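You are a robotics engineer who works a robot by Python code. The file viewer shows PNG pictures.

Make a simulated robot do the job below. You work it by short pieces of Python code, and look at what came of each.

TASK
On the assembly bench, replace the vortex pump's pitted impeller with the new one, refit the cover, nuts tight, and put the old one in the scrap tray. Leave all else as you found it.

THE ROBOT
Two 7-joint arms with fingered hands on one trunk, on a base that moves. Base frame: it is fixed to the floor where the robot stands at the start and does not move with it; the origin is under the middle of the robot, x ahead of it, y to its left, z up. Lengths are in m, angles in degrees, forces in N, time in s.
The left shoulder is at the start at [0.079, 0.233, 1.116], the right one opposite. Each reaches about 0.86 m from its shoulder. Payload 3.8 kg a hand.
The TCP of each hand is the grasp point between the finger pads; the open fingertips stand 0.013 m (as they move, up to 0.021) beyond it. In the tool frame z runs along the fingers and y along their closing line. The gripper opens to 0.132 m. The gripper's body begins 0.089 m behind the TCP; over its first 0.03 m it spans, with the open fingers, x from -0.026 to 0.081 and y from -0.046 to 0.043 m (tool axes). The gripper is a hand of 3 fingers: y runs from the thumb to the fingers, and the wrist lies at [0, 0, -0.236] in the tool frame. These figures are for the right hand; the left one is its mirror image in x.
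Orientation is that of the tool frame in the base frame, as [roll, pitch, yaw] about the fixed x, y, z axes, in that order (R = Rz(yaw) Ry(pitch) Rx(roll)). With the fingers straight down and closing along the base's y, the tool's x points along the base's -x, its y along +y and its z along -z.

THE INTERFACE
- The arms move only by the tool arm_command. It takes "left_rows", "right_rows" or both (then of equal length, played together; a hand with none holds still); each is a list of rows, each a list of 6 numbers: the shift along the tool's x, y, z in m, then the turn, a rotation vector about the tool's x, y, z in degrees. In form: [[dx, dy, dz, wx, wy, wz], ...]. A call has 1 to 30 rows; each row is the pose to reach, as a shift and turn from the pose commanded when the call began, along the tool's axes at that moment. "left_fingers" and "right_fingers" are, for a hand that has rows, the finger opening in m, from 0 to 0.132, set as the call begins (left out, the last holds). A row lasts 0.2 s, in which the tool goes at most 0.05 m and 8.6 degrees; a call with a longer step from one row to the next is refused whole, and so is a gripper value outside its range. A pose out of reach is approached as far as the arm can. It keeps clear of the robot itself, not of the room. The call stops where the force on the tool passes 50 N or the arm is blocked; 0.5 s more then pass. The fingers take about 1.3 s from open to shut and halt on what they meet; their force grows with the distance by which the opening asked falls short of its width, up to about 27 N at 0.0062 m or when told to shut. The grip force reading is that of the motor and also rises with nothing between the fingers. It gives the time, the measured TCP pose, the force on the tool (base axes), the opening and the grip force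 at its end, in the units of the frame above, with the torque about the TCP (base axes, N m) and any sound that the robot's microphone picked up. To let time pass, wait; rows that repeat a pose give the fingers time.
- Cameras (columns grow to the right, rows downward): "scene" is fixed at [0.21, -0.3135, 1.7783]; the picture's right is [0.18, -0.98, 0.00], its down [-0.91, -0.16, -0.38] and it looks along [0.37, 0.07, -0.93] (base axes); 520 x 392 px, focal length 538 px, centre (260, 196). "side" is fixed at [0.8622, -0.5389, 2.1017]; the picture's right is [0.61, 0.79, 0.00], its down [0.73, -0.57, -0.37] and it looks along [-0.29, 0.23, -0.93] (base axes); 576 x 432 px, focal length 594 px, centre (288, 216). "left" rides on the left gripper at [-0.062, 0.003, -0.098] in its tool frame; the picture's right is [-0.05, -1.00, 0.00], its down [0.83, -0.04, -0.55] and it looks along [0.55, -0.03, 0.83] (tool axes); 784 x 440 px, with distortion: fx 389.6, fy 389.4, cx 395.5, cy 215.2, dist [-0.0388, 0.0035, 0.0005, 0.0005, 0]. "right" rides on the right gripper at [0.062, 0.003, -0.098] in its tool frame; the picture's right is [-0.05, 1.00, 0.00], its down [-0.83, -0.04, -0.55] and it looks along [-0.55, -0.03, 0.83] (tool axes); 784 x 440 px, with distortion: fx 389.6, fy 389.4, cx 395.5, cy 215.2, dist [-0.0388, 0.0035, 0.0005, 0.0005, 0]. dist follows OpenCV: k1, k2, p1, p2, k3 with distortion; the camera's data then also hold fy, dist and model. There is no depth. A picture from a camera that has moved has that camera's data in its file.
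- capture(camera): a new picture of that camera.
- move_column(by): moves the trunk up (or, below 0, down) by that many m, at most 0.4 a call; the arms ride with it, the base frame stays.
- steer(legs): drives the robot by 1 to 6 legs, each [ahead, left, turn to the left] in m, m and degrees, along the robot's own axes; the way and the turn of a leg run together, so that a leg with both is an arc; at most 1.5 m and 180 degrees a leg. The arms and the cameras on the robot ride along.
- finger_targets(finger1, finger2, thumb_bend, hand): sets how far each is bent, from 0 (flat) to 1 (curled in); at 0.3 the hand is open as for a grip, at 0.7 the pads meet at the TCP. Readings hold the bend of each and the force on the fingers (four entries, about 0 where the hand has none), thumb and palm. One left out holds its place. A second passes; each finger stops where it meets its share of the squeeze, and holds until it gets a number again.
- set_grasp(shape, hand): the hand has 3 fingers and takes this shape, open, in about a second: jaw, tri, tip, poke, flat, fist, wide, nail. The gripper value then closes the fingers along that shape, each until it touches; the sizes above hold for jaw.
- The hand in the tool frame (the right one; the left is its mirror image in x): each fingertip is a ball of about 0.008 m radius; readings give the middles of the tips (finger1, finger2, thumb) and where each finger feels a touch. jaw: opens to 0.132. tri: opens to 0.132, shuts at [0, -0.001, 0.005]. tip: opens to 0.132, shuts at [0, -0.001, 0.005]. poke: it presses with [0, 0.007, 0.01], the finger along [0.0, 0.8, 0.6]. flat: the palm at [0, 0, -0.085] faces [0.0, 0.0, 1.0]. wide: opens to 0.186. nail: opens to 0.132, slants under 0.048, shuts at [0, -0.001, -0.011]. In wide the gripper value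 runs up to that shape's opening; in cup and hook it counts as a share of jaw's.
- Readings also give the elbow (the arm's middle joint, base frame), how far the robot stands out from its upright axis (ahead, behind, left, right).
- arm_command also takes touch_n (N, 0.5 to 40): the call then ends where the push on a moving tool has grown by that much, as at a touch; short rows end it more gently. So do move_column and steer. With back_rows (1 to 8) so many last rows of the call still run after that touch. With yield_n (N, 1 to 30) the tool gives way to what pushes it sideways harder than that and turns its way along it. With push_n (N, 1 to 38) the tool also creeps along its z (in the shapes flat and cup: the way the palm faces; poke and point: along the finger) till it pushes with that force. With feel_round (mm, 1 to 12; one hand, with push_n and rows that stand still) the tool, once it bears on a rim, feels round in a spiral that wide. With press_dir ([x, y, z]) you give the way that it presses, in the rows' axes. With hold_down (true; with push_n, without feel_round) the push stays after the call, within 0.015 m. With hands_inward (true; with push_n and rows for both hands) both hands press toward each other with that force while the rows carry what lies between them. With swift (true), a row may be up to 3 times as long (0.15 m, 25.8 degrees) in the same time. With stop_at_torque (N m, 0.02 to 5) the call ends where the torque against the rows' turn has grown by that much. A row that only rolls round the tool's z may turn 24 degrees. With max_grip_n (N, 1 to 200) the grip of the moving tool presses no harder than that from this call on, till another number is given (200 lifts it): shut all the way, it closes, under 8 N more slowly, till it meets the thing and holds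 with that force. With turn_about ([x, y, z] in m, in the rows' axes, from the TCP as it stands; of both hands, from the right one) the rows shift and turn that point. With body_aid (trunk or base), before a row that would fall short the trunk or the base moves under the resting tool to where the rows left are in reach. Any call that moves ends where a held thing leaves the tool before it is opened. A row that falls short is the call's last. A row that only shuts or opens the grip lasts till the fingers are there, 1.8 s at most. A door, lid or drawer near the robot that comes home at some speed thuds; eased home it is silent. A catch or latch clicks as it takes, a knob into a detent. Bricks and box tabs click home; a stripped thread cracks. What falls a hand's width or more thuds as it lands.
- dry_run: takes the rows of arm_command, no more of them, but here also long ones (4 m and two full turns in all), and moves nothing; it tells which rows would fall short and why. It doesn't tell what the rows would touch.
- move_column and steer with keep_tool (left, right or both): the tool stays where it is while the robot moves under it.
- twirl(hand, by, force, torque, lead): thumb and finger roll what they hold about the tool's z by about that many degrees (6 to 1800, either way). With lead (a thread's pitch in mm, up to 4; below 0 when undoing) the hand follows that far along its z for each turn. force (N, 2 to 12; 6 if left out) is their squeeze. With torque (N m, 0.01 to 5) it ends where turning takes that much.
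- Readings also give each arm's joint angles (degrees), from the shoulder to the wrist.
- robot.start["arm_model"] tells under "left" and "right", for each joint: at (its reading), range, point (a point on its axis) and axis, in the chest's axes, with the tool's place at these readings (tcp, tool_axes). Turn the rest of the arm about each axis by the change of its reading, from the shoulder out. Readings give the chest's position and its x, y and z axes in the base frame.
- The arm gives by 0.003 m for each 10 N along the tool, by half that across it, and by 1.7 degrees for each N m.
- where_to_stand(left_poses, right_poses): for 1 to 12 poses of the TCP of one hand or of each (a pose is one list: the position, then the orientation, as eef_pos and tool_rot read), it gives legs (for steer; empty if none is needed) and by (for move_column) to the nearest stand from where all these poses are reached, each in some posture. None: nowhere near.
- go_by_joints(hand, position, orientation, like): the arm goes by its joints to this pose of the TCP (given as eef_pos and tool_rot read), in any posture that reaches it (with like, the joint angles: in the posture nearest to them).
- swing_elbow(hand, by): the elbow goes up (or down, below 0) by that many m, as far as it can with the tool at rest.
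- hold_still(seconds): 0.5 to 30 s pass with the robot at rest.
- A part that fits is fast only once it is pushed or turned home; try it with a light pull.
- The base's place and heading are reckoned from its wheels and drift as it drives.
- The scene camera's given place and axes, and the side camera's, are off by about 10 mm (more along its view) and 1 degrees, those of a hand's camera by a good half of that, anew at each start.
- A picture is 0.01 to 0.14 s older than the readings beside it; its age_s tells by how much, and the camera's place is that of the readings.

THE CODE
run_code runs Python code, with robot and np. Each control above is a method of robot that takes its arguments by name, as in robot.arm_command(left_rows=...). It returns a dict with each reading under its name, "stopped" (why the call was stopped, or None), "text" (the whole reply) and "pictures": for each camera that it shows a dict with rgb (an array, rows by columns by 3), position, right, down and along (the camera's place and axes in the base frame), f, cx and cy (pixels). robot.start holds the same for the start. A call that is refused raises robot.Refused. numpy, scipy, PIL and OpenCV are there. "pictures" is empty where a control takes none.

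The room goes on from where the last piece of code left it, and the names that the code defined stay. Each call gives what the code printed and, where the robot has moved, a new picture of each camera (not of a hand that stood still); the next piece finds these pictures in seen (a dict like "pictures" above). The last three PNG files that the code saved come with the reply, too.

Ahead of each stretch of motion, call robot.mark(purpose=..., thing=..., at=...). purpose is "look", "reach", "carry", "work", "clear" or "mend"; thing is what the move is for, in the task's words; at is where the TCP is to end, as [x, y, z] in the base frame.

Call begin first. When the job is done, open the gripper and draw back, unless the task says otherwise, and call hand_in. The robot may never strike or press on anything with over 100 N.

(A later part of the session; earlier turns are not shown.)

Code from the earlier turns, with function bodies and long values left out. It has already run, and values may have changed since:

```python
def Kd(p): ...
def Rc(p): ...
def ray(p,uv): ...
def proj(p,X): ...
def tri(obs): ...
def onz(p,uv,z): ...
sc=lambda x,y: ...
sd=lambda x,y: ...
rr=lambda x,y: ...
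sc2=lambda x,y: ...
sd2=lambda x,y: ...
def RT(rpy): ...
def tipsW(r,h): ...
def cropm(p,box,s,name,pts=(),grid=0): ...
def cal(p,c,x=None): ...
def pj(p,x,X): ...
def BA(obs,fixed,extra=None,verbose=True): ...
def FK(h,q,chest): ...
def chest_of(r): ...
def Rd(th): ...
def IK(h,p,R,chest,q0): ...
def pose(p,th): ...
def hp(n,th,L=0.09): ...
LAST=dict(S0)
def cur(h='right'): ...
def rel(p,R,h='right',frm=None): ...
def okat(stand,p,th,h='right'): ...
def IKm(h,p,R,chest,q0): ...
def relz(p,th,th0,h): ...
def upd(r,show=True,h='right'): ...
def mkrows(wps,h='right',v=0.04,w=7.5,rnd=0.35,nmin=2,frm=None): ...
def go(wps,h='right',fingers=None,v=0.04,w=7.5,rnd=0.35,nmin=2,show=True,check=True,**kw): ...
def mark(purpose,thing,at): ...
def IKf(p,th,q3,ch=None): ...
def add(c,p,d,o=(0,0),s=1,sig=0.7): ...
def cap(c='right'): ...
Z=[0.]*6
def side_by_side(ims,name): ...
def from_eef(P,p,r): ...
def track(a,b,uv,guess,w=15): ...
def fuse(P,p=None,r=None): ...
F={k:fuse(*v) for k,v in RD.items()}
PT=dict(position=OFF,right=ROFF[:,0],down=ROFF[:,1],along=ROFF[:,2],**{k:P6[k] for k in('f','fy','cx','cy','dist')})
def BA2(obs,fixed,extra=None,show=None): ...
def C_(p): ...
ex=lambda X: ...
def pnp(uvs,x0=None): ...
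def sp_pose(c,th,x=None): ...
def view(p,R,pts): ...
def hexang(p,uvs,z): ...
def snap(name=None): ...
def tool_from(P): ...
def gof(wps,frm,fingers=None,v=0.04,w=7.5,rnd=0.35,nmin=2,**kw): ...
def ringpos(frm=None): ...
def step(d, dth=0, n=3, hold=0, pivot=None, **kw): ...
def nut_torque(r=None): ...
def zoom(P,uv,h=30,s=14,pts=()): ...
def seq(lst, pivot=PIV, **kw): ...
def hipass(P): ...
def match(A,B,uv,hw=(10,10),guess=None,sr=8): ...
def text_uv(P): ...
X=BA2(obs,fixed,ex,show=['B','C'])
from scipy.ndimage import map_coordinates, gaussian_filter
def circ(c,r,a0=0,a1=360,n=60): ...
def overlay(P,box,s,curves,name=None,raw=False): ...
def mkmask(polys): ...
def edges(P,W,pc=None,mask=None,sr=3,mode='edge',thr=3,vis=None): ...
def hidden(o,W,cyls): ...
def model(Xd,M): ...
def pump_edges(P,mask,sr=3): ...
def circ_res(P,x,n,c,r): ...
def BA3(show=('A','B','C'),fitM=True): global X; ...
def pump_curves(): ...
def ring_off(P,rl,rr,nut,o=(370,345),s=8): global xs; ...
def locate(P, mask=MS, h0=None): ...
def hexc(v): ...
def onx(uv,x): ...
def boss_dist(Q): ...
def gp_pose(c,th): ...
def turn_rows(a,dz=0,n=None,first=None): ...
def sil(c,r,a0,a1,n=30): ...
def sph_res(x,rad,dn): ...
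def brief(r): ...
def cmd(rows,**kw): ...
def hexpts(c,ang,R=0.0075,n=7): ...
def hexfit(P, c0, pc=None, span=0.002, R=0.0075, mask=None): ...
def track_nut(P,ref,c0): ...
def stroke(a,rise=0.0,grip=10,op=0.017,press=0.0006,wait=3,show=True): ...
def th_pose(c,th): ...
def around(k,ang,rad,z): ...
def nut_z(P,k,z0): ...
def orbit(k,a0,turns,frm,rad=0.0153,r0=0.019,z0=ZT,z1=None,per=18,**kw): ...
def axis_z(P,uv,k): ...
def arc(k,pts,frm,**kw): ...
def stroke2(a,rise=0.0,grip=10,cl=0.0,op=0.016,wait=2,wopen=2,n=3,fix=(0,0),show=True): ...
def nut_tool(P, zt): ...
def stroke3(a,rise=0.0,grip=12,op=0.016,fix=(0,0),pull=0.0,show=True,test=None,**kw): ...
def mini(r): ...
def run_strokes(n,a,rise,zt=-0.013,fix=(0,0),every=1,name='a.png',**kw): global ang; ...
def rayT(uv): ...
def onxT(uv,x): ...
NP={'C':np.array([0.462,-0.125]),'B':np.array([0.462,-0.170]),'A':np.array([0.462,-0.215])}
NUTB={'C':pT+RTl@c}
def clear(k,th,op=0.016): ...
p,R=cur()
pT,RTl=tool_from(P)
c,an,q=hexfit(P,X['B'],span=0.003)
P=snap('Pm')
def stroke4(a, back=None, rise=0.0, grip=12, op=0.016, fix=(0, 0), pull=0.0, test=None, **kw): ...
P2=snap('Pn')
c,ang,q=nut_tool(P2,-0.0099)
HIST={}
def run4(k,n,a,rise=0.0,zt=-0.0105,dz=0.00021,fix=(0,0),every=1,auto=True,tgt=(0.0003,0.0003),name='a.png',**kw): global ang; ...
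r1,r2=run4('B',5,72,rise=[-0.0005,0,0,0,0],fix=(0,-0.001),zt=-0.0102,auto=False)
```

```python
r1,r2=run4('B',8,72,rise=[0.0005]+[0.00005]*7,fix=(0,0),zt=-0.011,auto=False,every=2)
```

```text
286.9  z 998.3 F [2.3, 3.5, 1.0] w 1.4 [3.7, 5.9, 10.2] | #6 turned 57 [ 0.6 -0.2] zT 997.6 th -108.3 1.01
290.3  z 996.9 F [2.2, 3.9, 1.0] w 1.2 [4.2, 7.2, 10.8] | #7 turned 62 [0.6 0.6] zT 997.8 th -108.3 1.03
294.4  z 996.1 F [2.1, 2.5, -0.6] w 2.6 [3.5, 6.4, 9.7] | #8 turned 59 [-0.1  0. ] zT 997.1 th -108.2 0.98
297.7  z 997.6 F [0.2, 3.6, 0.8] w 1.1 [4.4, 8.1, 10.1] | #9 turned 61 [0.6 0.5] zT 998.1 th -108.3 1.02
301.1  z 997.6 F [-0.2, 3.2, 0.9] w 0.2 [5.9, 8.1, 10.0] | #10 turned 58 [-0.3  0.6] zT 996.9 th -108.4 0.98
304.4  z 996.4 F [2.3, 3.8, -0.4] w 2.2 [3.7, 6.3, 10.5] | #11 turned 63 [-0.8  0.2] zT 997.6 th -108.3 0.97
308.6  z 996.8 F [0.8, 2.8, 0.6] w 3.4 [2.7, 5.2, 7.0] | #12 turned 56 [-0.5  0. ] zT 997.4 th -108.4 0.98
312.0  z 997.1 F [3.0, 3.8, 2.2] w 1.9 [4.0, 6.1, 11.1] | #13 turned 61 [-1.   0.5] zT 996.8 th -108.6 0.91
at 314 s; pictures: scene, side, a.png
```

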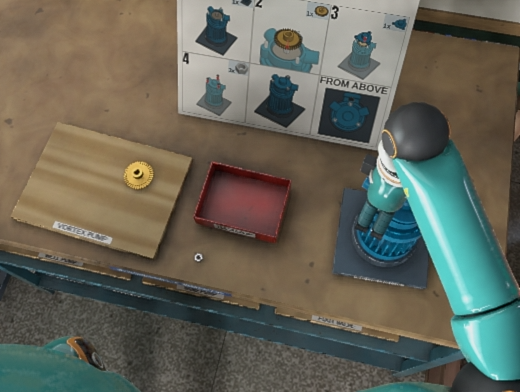

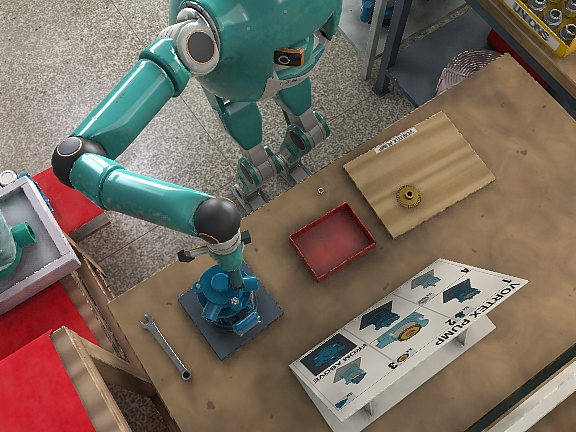

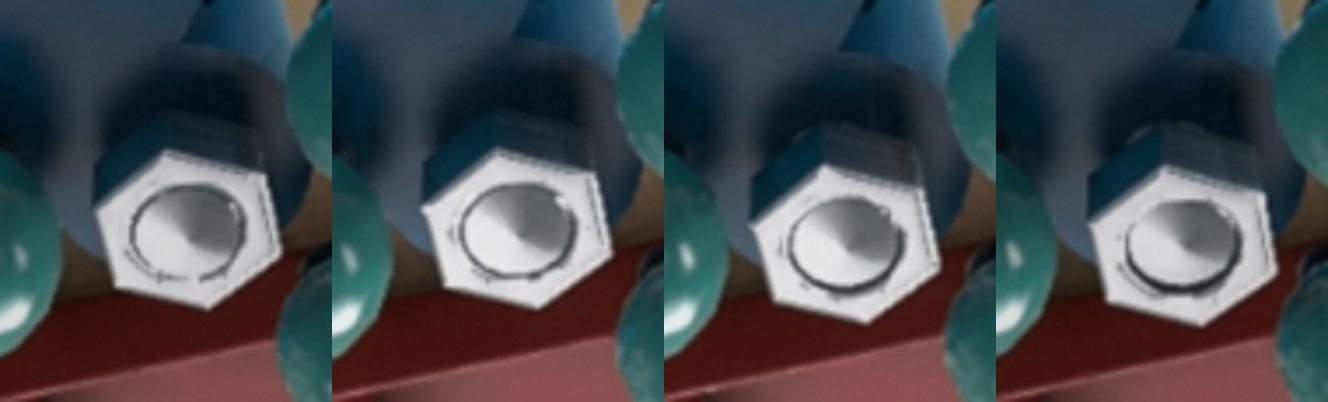

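```python
def crescent(P,c):
    # dark band between the stud's top and the far wall's rim, along the tool's -x, in mm on the nut's top plane
    pt=cal(PT,'right'); s=np.linspace(0,0.0062,63); g=P['rgb'].astype(float).mean(2); pr=[]
    for y in(-0.0008,0,0.0008):
        q=pj(pt,np.zeros(6),np.c_[c[0]-s,c[1]+y+0*s,c[2]+0*s]); pr.append(map_coordinates(g,[q[:,1]-.5,q[:,0]-.5],order=3))
    return np.mean(pr,0)
r1,r2=run4('B',4,72,rise=0.00015,zt=-0.0125,auto=False,every=1)
import matplotlib; matplotlib.use('Agg'); import matplotlib.pyplot as plt
plt.figure(figsize=(9,5))
for i,h in list(enumerate(HIST['B']))[-7:]: plt.plot(np.linspace(0,6.2,63),crescent(h['P'],h['c']),label=str(i+1))
plt.plot(np.linspace(0,6.2,63),crescent(F['Pb'],nut_tool(F['Pb'],-0.011)[0]),'k--',label='C free'); plt.legend(); plt.grid(); plt.savefig('b.png'); plt.close()
```

```text
316.2  z 997.5 F [1.3, 3.9, -0.4] w 1.4 [4.0, 6.1, 10.0] | #14 turned 61 [1.2 0.1] zT 997.9 th -108.5 1.0
319.4  z 996.5 F [0.1, 3.3, -0.1] w 0.2 [4.0, 7.7, 10.2] | #15 turned 60 [ 0.4 -0.1] zT 997.3 th -108.2 0.99
323.1  z 997.1 F [3.9, 4.1, 0.6] w 0.0 [2.3, 8.1, 9.6] | #16 turned 60 [0.7 0.2] zT 997.5 th -108.3 0.99
326.9  z 995.9 F [-0.4, 2.0, 0.6] w 2.1 [3.6, 6.9, 9.1] | #17 turned 59 [-0.3  0.4] zT 997.3 th -108.4 0.97
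Traceback (most recent call last):
  File "code113", line 8, in <module>
    import matplotlib; matplotlib.use('Agg'); import matplotlib.pyplot as plt
    ^^^^^^^^^^^^^^^^^
ModuleNotFoundError: No module named 'matplotlib'
at 328 s; pictures: scene, side, a.png
```

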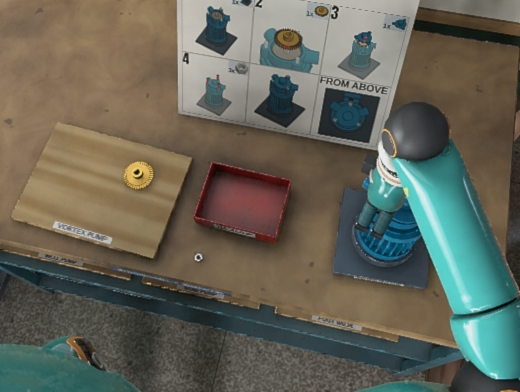

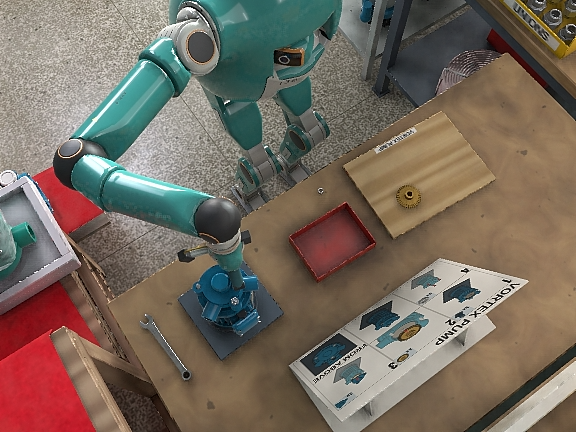

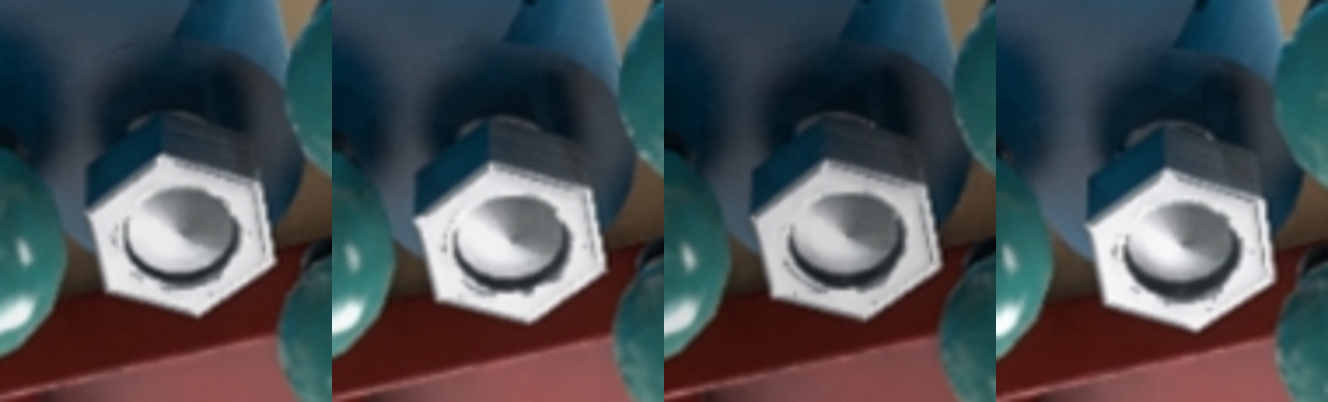

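```python
def cwidth(P,c):
    pr=crescent(P,c); s=np.linspace(0,6.2,63); i=15+np.argmin(pr[15:48]); lo=pr[i]
    hi1=pr[max(i-16,0):i].max(); hi2=pr[i:].max()
    a=i
    while a>0 and pr[a]<(lo+hi1)/2: a-=1
    b=i
    while b<62 and pr[b]<(lo+hi2)/2: b+=1
    sa=np.interp((lo+hi1)/2,[pr[a+1],pr[a]],[s[a+1],s[a]]); sb=np.interp((lo+hi2)/2,[pr[b-1],pr[b]],[s[b-1],s[b]])
    return round(sa,2),round(sb,2),round(sb-sa,2)
for i,h in list(enumerate(HIST['B']))[-8:]: print(i+1,*cwidth(h['P'],h['c']))
for k in('Pa','Pb'): print(k,*cwidth(F[k],nut_tool(F[k],-0.011)[0]))
side_by_side([cropm(HIST['B'][-1]['P'],(365,170,450,270),7,None),cropm(F['Pb'],(370,165,455,265),7,None)],'a.png')
```

```text
10 3.69 4.44 0.75
11 3.57 4.67 1.1
12 3.43 4.36 0.93
13 3.33 4.47 1.14
14 3.14 4.63 1.49
15 2.86 4.31 1.45
16 2.72 4.31 1.58
17 2.45 4.59 2.15
Pa 2.03 4.57 2.55
Pb 2.06 4.57 2.51
at 328 s; pictures: a.png
```

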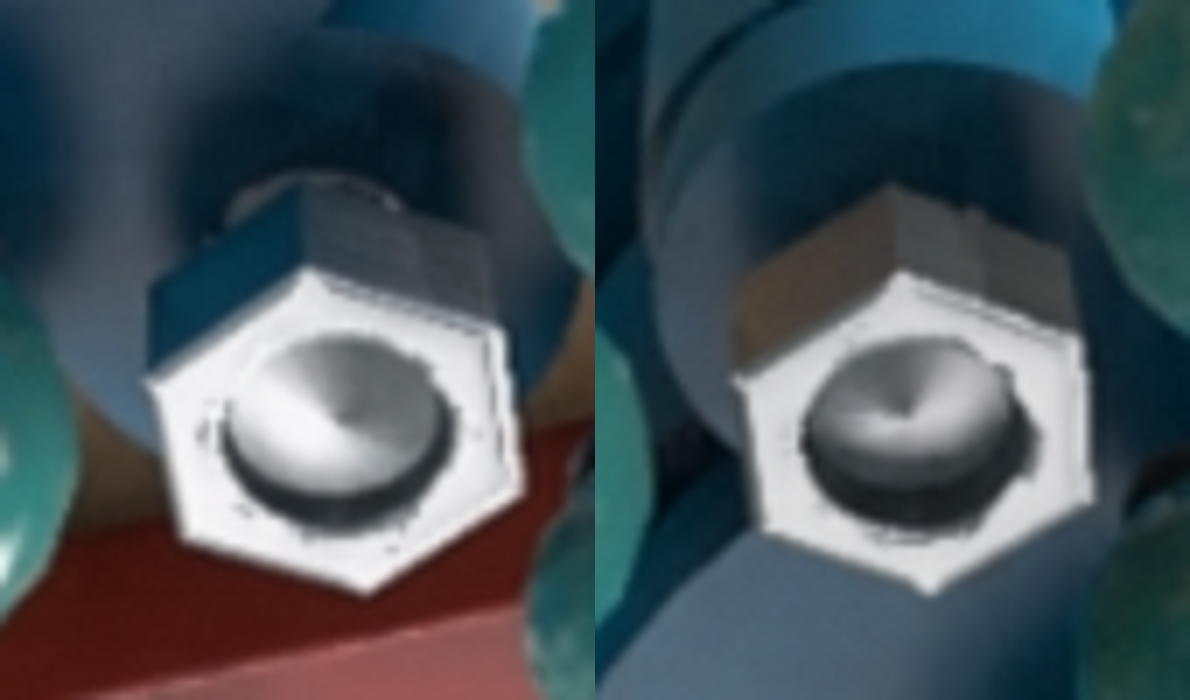

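```python
r1,r2=run4('B',2,72,rise=0.00015,zt=-0.013,auto=False,every=1,name='b.png')
for h in HIST['B'][-2:]: print(*cwidth(h['P'],h['c']))
r1,_=stroke4(72,rise=0.0002,grip=9,test=lambda r:True); brief(r1)
Pg=snap('Pg')
r=cmd([[0,0,-0.001,0,0,0],[0,0,-0.002,0,0,0],[0,0,-0.003,0,0,0],[0,0,-0.003,0,0,0],[0,0,-0.003,0,0,0]]); print(r['right_mean force'],r['right_touch'])
Ph=snap('Ph')
side_by_side([cropm(Pg,(360,140,465,275),6,None),cropm(Ph,(360,140,465,275),6,None)],'a.png')
```

```text
330.7  z 996.9 F [0.7, 2.8, 0.8] w 1.3 [3.8, 6.7, 10.7] | #18 turned 63 [-0.4 -0.1] zT 997.3 th -108.6 0.98
334.1  z 996.7 F [3.5, 2.4, -0.3] w 3.2 [2.3, 3.9, 8.5] | #19 turned 58 [0.4 0.3] zT 997.3 th -108.4 0.98
2.12 4.26 2.14
1.9 4.3 2.4
337.8 None [0.5341, -0.4211, 0.9971] -39.0 F [3.1, 2.7, 0.3] Tz -0.02 w 0.0008 9.1 [[4.9, -11.5], [6.9, -11.0], [-11.8, -12.5]] [2.8, 5.0, 9.0]
338.8 None [0.5336, -0.4201, 1.001] -39.0 F [2.4, 2.9, -3.7] Tz -0.04 w 0.0003 9.4 [[4.9, -11.3], [6.9, -11.0], [-11.8, -12.5]] [3.6, 5.0, 7.3]
[2.84, 3.11, -3.14] [[0.0067, 0.002, -0.0092], [-0.0054, 0.0026, -0.0097], [0.0001, -0.0048, -0.0112]]
at 339 s; pictures: scene, right, side, b.png, a.png
```

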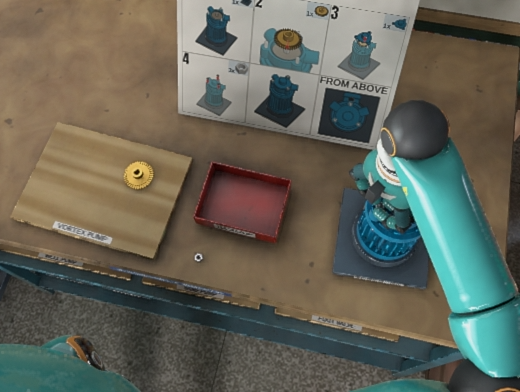

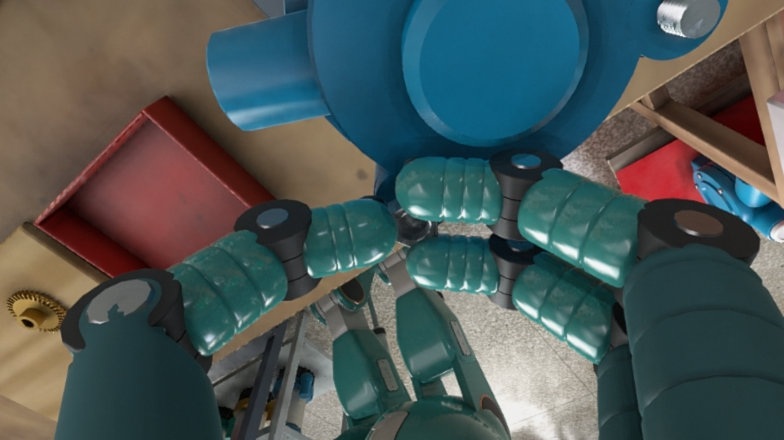

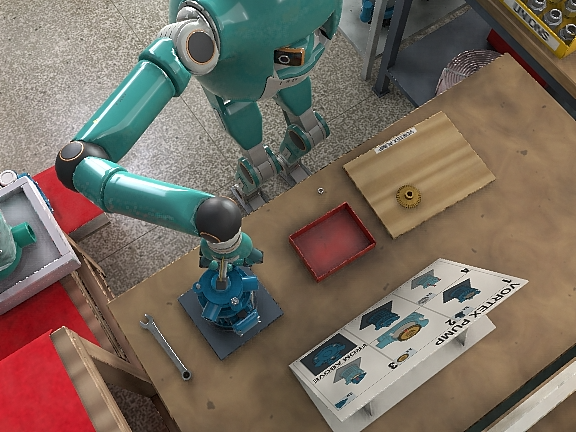

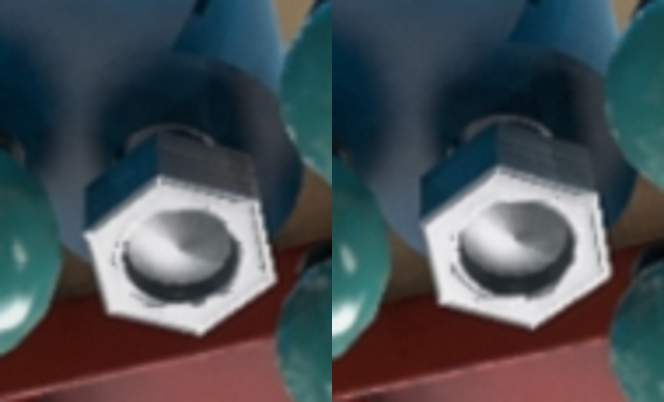

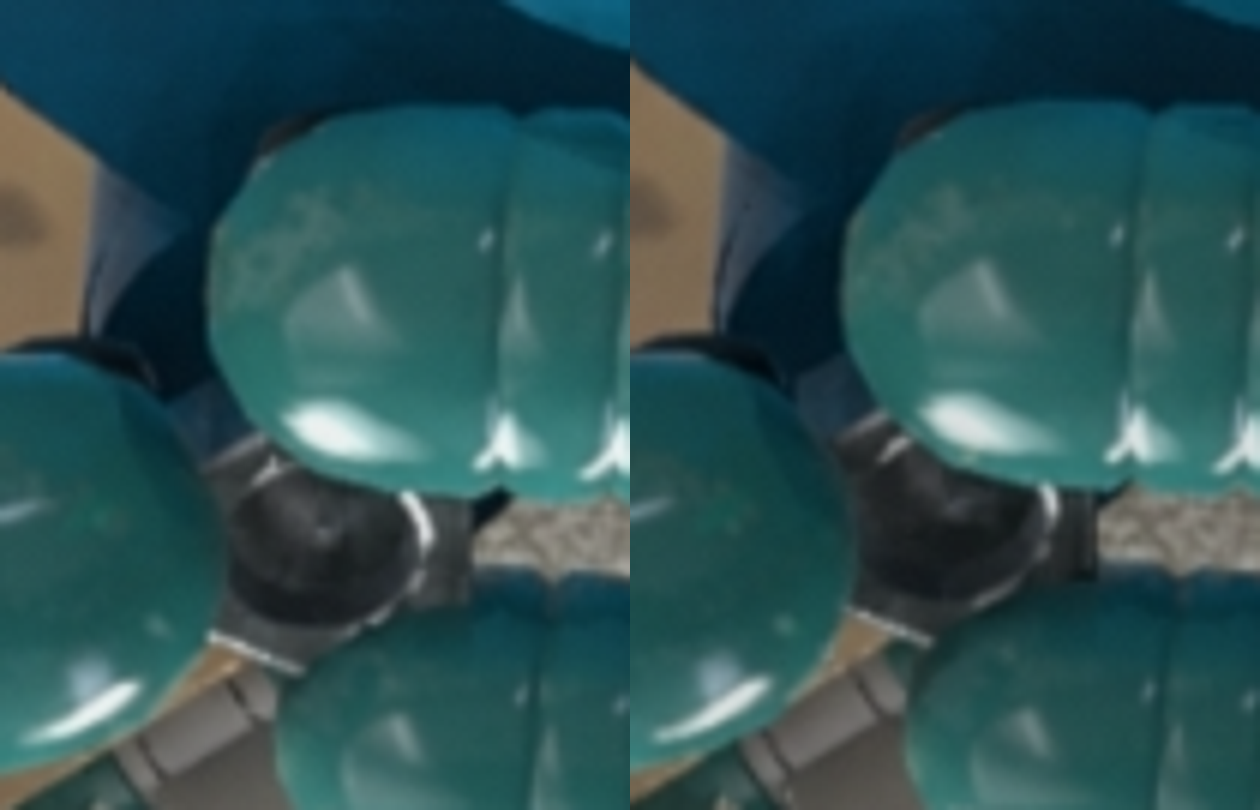

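```python
def back4(back,z,op=0.016,sg=1,fix=(0,0)):
    rows=[[0,0,z/2,0,0,float(-2*sg)],[0,0,z,0,0,float(-3*sg)]]+[[fix[0]*t,fix[1]*t,z,0,0,float(-3*sg+back*t)] for t in (0.33,0.67,1.0)]
    return upd(robot.arm_command(right_rows=rows,right_fingers=op,swift=True),False)
r2=back4(72,0.003-0.0002); brief(r2)
P=snap(); c,ang,q=nut_tool(P,-0.013); print(c,ang,q,cwidth(P,c),tool_from(P)[0]); HIST['B'].append(dict(P=P,c=c,d=60))
def pullstroke(a=72,rise=0.0002,pull=0.003,grip=9):
    sg=1;b=a-3
    rows=[Z,[0,0,0.0002,0,0,-1.5]]+[[0,0,float(0.0002-(rise+pull)*u),0,0,float(-1.5-(b-1.5)*t)] for t,u in ((0.33,0.0),(0.68,0.3),(1.0,0.8),(1.0,1.0),(1.0,1.0))]
    r=upd(robot.arm_command(right_rows=rows,right_fingers=0.0,max_grip_n=grip,swift=True),False); brief(r); print('   mean',r.get('right_mean force'),r['right_touch']); return r
r=pullstroke(); Ph=snap('Ph'); side_by_side([cropm(P,(360,140,465,275),6,None),cropm(Ph,(360,140,465,275),6,None)],'a.png')
```

```text
340.3 None [0.532, -0.4205, 0.9979] -108.6 F [0.1, 0.0, -0.5] Tz 0.01 w 0.0159 0.1 [[16.3, -11.3], [15.6, -12.1], [-16.5, -12.5]] [0.0, 0.0, 0.0]
[-0.0005  0.0005 -0.013 ] 50.77263266262979 0.9580375098249774 (np.float64(1.62), np.float64(4.61), np.float64(2.98)) [ 0.533  -0.4218  0.9982]
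342.4 None [0.5331, -0.4207, 1.0002] -38.8 F [3.0, 3.4, -1.6] Tz -0.02 w 0.0017 9.0 [[3.8, -11.9], [7.4, -11.3], [-13.0, -12.0]] [2.8, 4.5, 7.2]
   mean None [[0.006, 0.0017, -0.0086], [-0.006, 0.003, -0.0091], [0.0001, -0.0067, -0.01]]
at 342 s; pictures: scene, side, a.png
```

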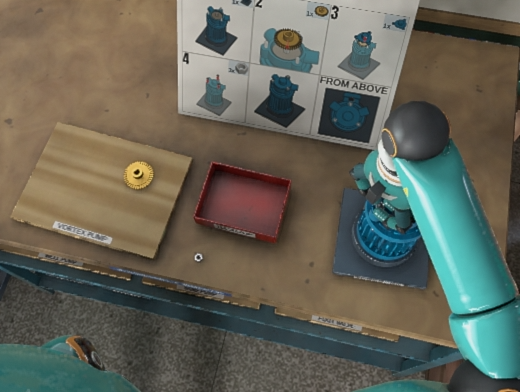

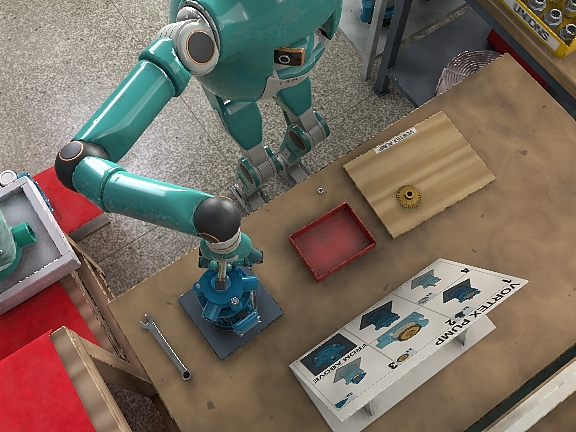

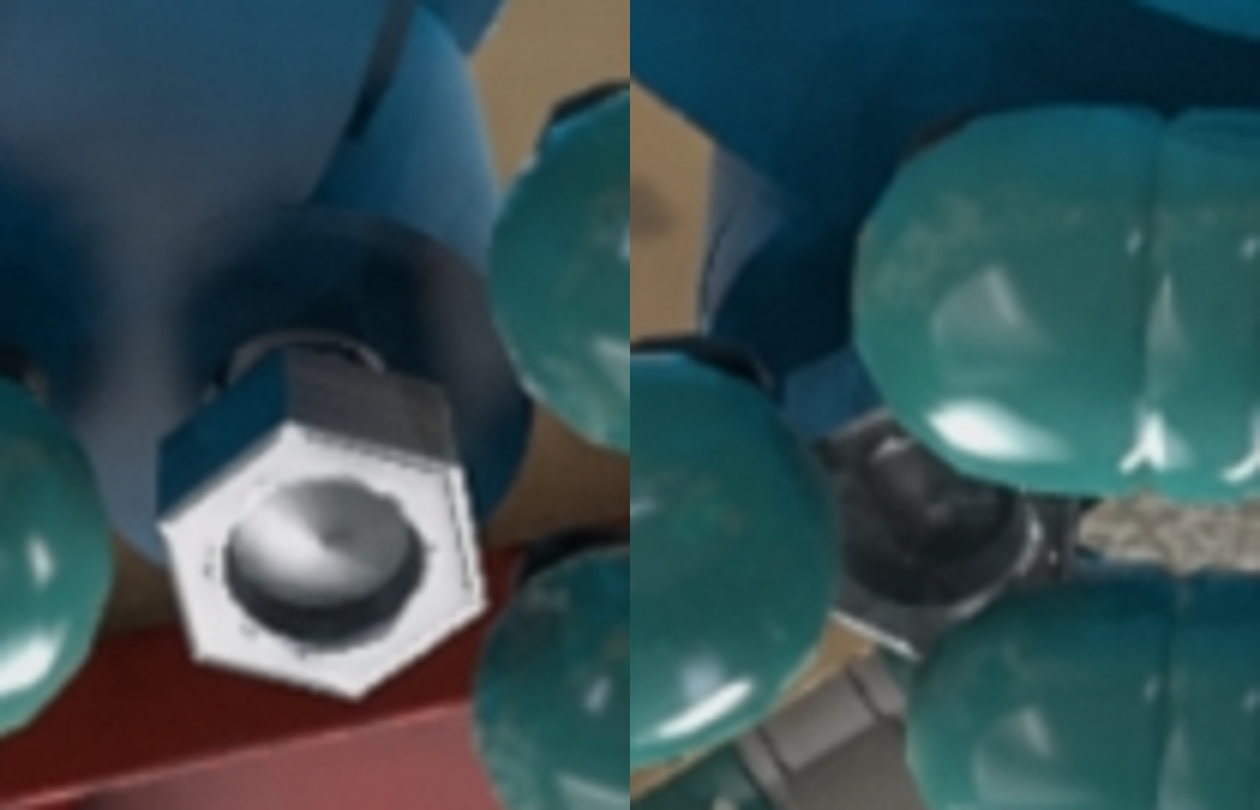

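```python
def enh(P,box,s,g=0.5,name=None):
    q=dict(P); a=(P['rgb']/255.)**g; q['rgb']=np.uint8(np.clip(a*255*1.25,0,255)); return cropm(q,box,s,name)
Ps=[snap() for i in range(3)]; Q=dict(Ps[0]); Q['rgb']=np.mean([p['rgb'] for p in Ps],0)
side_by_side([enh(Pg,(385,195,450,260),11),enh(Q,(385,195,450,260),11)],'a.png')
print(LAST['text'].split('\n')[14:30])
```

```text
['right_tool_rot: [-180.0, 0.1, -38.8]', 'right_wrist_force: [3.0, 3.4, -1.6]', 'right_ft_torque: [-0.03, -0.01, -0.02]', 'right_grip_width: 0.0017', 'right_grasp_force: 9.0', 'right_shape: nail', 'right_bend: [0.76, 0.75, 0.89]', 'right_finger forces: [2.8, 4.5, 0.0, 0.0, 7.2, 0.1]', 'right_fingertips: [[0.0118, 0.0038, -0.0119], [-0.0123, 0.0074, -0.0113], [-0.0001, -0.013, -0.012]]', 'right_touch: [[0.006, 0.0017, -0.0086], [-0.006, 0.003, -0.0091], [0.0001, -0.0067, -0.01]]', 'right_joint angles: [64.2, 92.1, -23.4, 101.7, -81.8, 105.5, -21.0]', 'right_elbow: [0.27, -0.538, 1.1539]', "right joints allow a turn about the tool's z of: [190.0, -150.0]", 'trunk travel left (down, up): [-0.417, 0.064]', 'robot x, y, heading: [0.0853, 0.0022, -0.0]', 'stands out: [0.518, 0.28, 0.616, 0.603]']
at 342 s; pictures: a.png
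```

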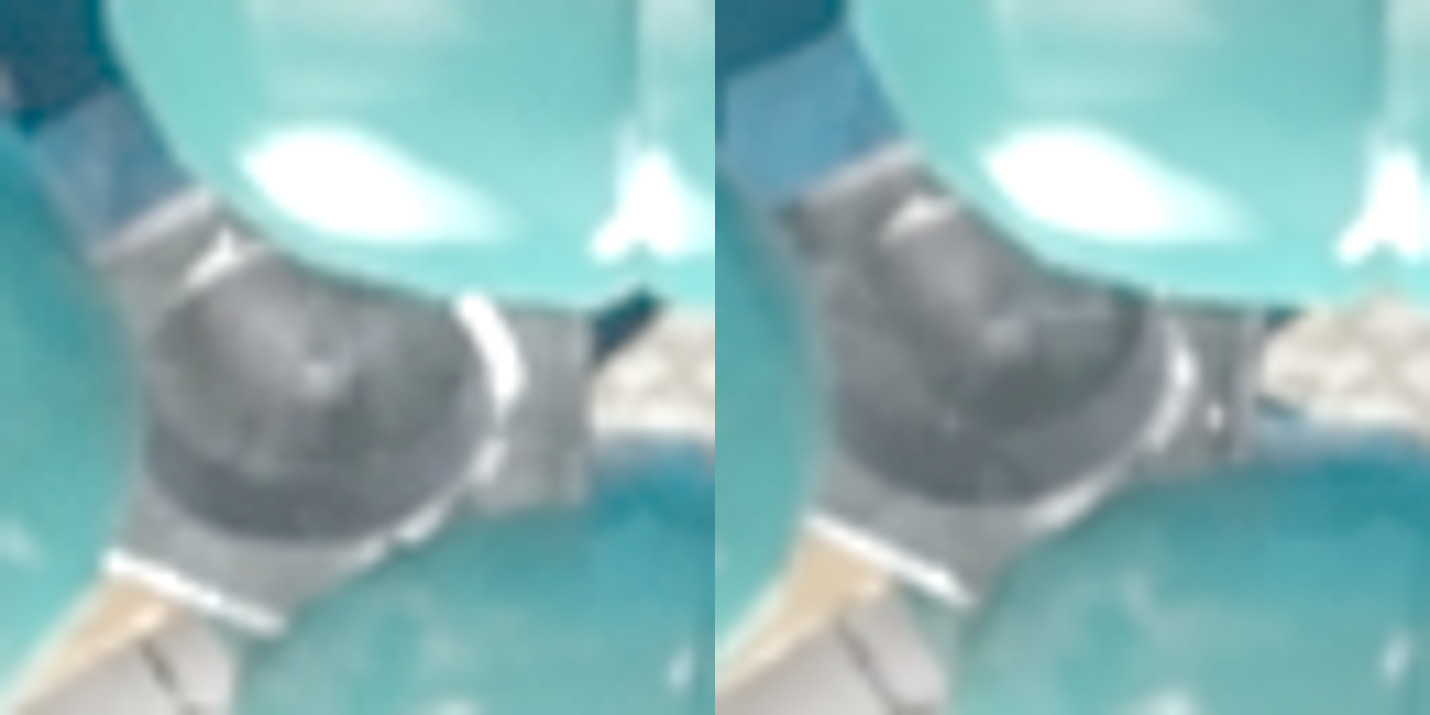

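```python
r2=back4(72,0.003-0.0002); 
P=snap(); c,ang,q=nut_tool(P,-0.013); print(np.round(c*1000,1),ang,q,*cwidth(P,c),tool_from(P)[0]); HIST['B'].append(dict(P=P,c=c,d=60))
def cw2(P,c):
    pr=crescent(P,c); s=np.linspace(0,6.2,63); i=18+np.argmin(pr[18:42]); lo=pr[i]; hi1=pr[:i].max(); a=i
    while a>0 and pr[a]<(lo+hi1)/2: a-=1
    return float(np.interp((lo+hi1)/2,[pr[a+1],pr[a]],[s[a+1],s[a]]))
ds=[cw2(h['P'],h['c']) for h in HIST['B'][-6:]]; print(np.round(ds,2))
for i in range(4):
    if ds[-1]>ds[-2]-0.04: break
    r1,r2=run4('B',1,72,rise=0.00021,zt=-0.013,auto=False); h=HIST['B'][-1]; ds.append(cw2(h['P'],h['c'])); print('   depth mark %.2f'%ds[-1])
side_by_side([cropm(h['P'],(360,160,455,275),3.5,None) for h in HIST['B'][-5:]],'a.png')
```

```text
[ -0.   -0.3 -13. ] 53.980928354790194 0.9767611189872993 1.82 4.26 2.44 [ 0.533  -0.4222  0.9981]
[2.64 2.33 1.88 1.6  1.26 0.95]
345.6  z 997.2 F [1.8, 4.0, 0.2] w 3.1 [3.2, 4.3, 9.1] | #22 turned 62 [0.4 0.6] zT 997.6 th -108.2 0.96
   depth mark 0.73
349.0  z 997.8 F [1.2, 4.2, 0.2] w 1.5 [3.6, 7.1, 10.0] | #23 turned 48 [0.1 0. ] zT 999.2 th -108.3 0.96
   depth mark 0.81
at 350 s; pictures: scene, right, side, a.png
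```

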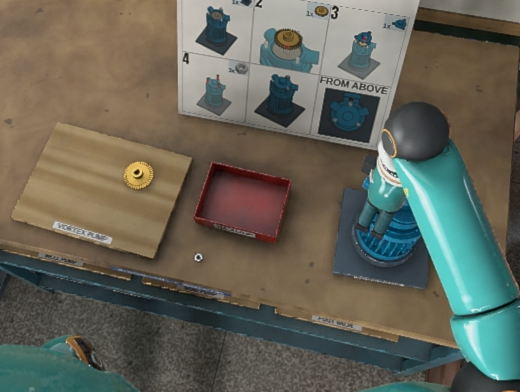

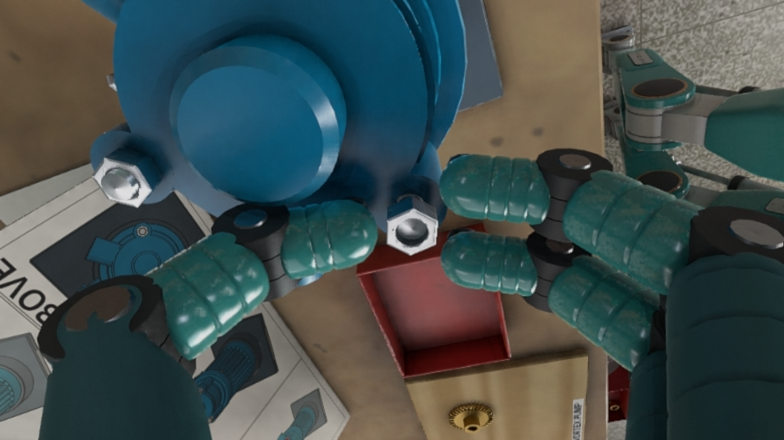

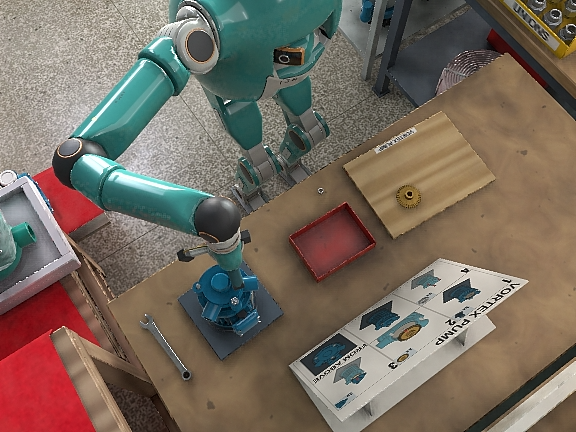

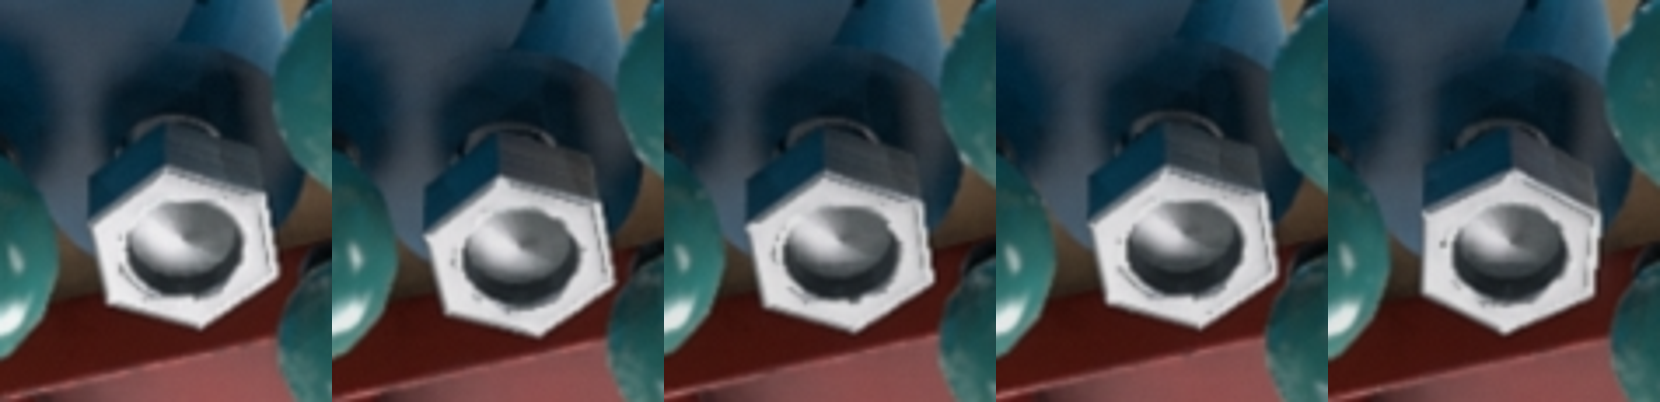

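```python
r=cmd([[0,-0.0005,0.0005,0,0,0],[0,-0.001,0.001,0,0,0],[0,-0.001,0.001,0,0,0],[0,-0.001,0.001,0,0,0]],right_fingers=0.0,max_grip_n=7)
Pg=snap('Pg')
r=cmd([[0,0,-0.001,0,0,-3],[0,0,-0.002,0,0,-6],[0,0,-0.003,0,0,-9],[0,0,-0.003,0,0,-9],[0,0,-0.003,0,0,-9]]); print(r['right_mean force'],r['right_touch'])
Ph=snap('Ph')
side_by_side([cropm(Pg,(360,140,465,275),6,None),cropm(Ph,(360,140,465,275),6,None)],'a.png')
```

```text
351.8 None [0.5352, -0.4218, 0.9983] -108.0 F [-0.5, 1.7, 0.0] Tz 0.02 w 0.0016 6.8 [[5.2, -10.9], [8.2, -10.3], [-11.2, -13.1]] [3.1, 3.9, 5.4]
352.9 None [0.5341, -0.4209, 1.0009] -99.2 F [0.9, 0.3, -0.5] Tz 0.01 w 0.0018 5.1 [[5.2, -10.9], [8.2, -10.3], [-12.5, -12.6]] [2.7, 3.1, 4.2]
[0.26, 0.43, 0.09] [[0.0053, 0.0032, -0.0114], [-0.0059, 0.0044, -0.0111], [0.0006, -0.005, -0.0118]]
at 353 s; pictures: scene, right, side, a.png
```

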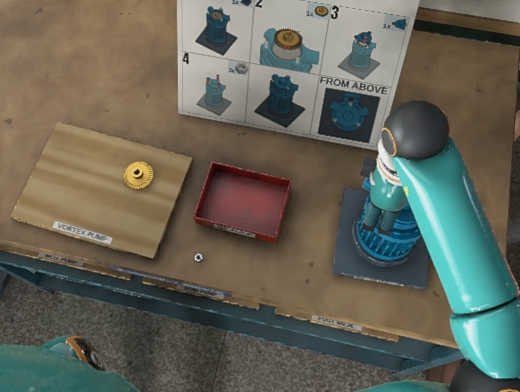

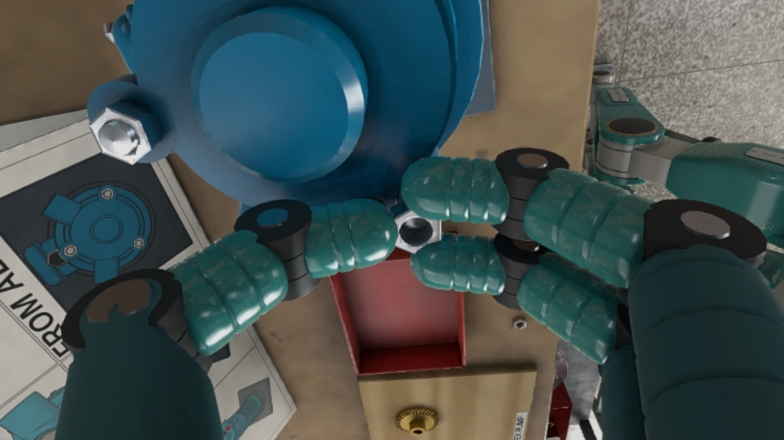

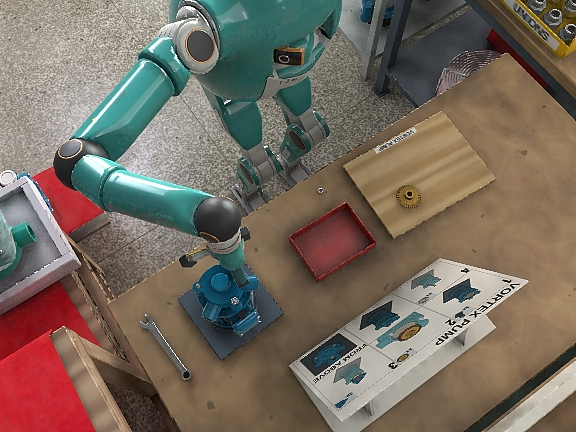

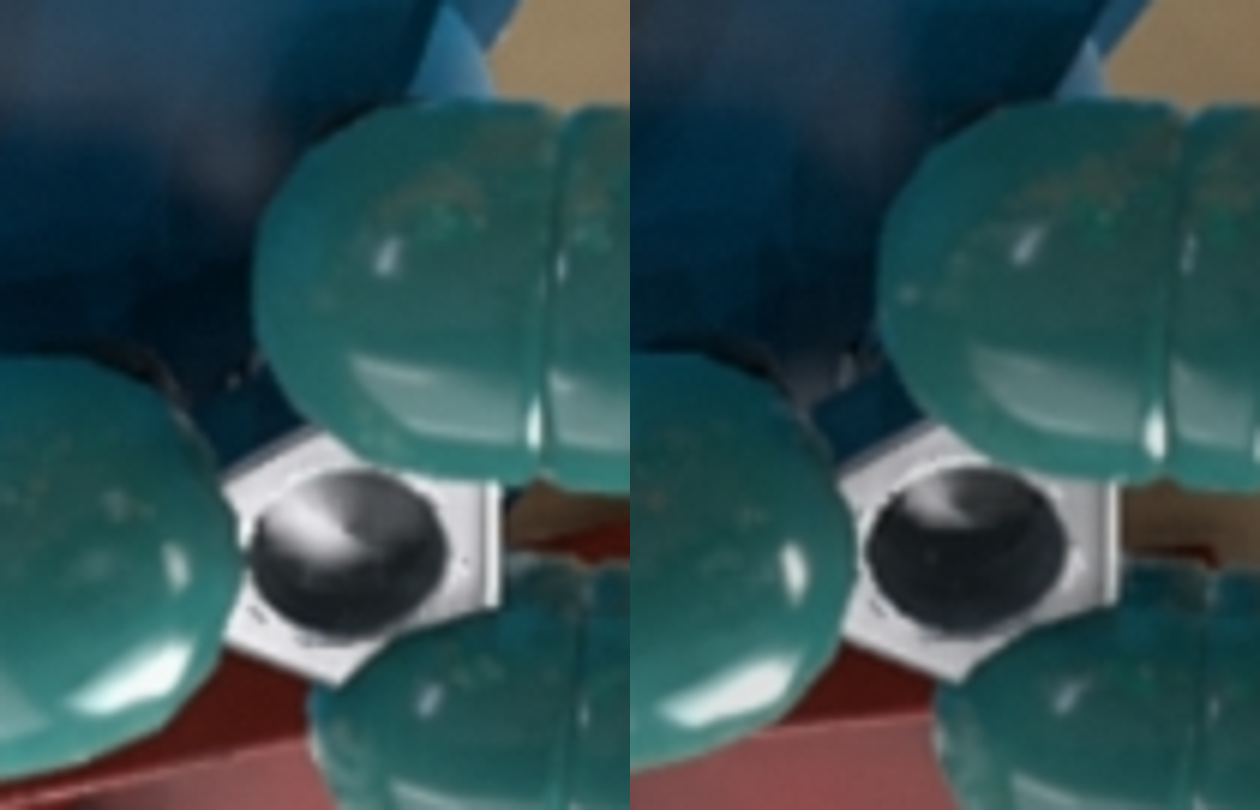

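```python
def nut_to_bench(k,via,th=200):
    mark('carry','nut',[*NP[k],0.797]); p,R=cur(); th0=LAST['right_tool_rot'][2]%360
    rows=[[0,0,-0.004,0,0,0],[0,0,-0.011,0,0,0]]
    p0=p+[0,0,0.011]
    rest=mkrows([([p[0],p[1],1.045],th0)]+via+[([*NP[k],0.87],th),([*NP[k],0.806],th)],v=0.04,frm=(p0,R))
    rows+=[[a[0],a[1],a[2]-0.011]+a[3:] for a in rest]
    t=robot.dry_run(right_rows=rows)['text'].split('\n')[0]; assert 'every row' in t,t
    r=cmd(rows,max_grip_n=6); print(r['right_touch'])
    if r['stopped']: return r
    r=cmd([[0,0,0.004,0,0,0],[0,0,0.0075,0,0,0],[0,0,0.010,0,0,0],[0,0,0.0125,0,0,0]],touch_n=2.0)
    Pj=snap()
    mark('clear','nut',[*NP[k],0.87]); r=cmd([Z],right_fingers=0.017)
    P=snap('bench'+k); pT,RTl=tool_from(P); c,an,q=nut_tool(P,-0.0099); NUTB[k]=pT+RTl@c; print(c,an,q,NUTB[k])
    side_by_side([cropm(Pj,(340,140,485,285),4,None),cropm(P,(340,140,485,285),4,None)],'a.png')
nut_to_bench('B',[([0.485,-0.32,1.02],235)])
```

```text
356.4 None [0.4608, -0.1692, 0.8051] -160.2 F [0.7, 0.0, -0.2] Tz 0.02 w 0.0013 4.1 [[5.2, -10.9], [8.2, -10.3], [-12.5, -12.6]] [2.6, 3.2, 4.0]
[[0.0065, 0.0033, -0.0113], [-0.0064, 0.0052, -0.0106], [0.0006, -0.0051, -0.0117]]
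357.9 stopped in row 4 (right hand): the force on the tool changed by as much as was asked; the commanded pose now lies on the row's line, as far along as the tool got [0.4612, -0.1698, 0.798] -160.2 F [-0.1, 0.3, 0.7] Tz 0.04 w 0.0015 5.8 [[5.2, -10.9], [8.2, -10.3], [-12.5, -12.6]] [3.0, 3.6, 4.7]
359.2 None [0.4614, -0.1698, 0.7981] -160.1 F [0.8, -0.4, 0.5] Tz 0.0 w 0.0177 0.0 [[17.7, -10.7], [17.1, -11.1], [-19.5, -12.6]] [0.1, 0.3, 0.1]
[ 0.0005  0.0004 -0.0099] 58.228685539667694 0.7693741274049711 [ 0.4602 -0.1702  0.8082]
at 359 s; pictures: scene, right, side, a.png
```

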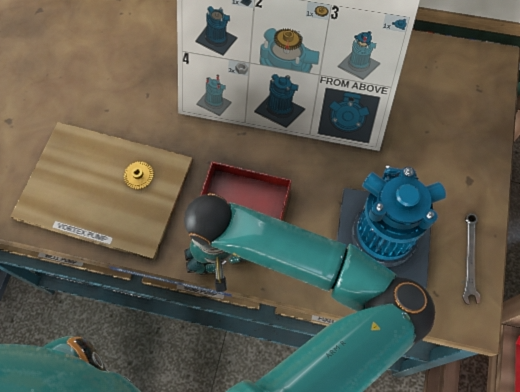

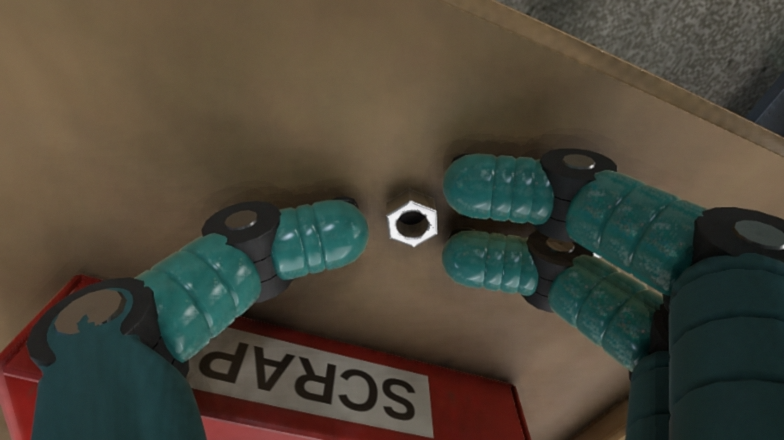

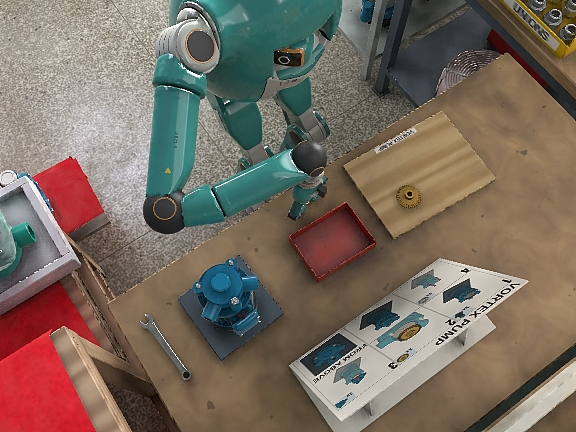

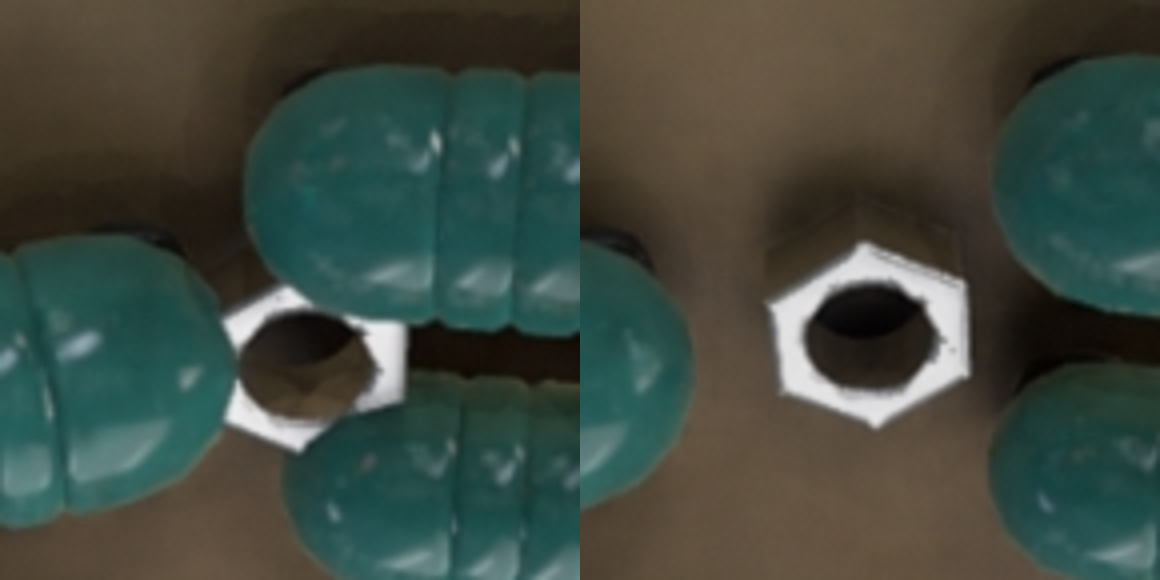

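```python
mark('reach','nut',[*X['A'][:2],0.997])
p,R=cur()
r=go([([p[0],p[1],0.87],200),([0.51,-0.33,1.045],172),([*X['A'][:2],1.045],133),([*X['A'][:2],1.011],133)],v=0.045,fingers=0.016)
print(r['right_joint angles'])
P=snap('Pl'); pT,RTl=tool_from(P); print(pT)
c,an,q=hexfit(P,X['A'],span=0.003); print(c,an,q,c-X['A'],RTl.T@(c-pT))
cropm(P,(330,110,490,285),5,'a.png',[pj(C_(P),np.zeros(6),c[None])[0]])
```

```text
t 362.4 stop None | eef_pos=[0.5964, -0.4597, 1.0111] tool_rot=[-179.7, 0.3, 133.0] wrist_force=[0.3, -0.1, -0.5] ft_torque=[0.04, 0.0, -0.04] grip_width=0.0168 grasp_force=0.1
    right joints allow a turn about the tool's z of: [10.0, -320.0]
[87.0, 87.5, -46.7, 81.6, -85.5, 105.4, 154.4]
[ 0.5961 -0.4596  1.0118]
[ 0.5959 -0.4579  1.0068] 21.640503829223118 0.8267706111586687 [-0.0021  0.0019  0.    ] [0.0014 0.0011 0.005 ]
at 362 s; pictures: scene, right, side, a.png
```

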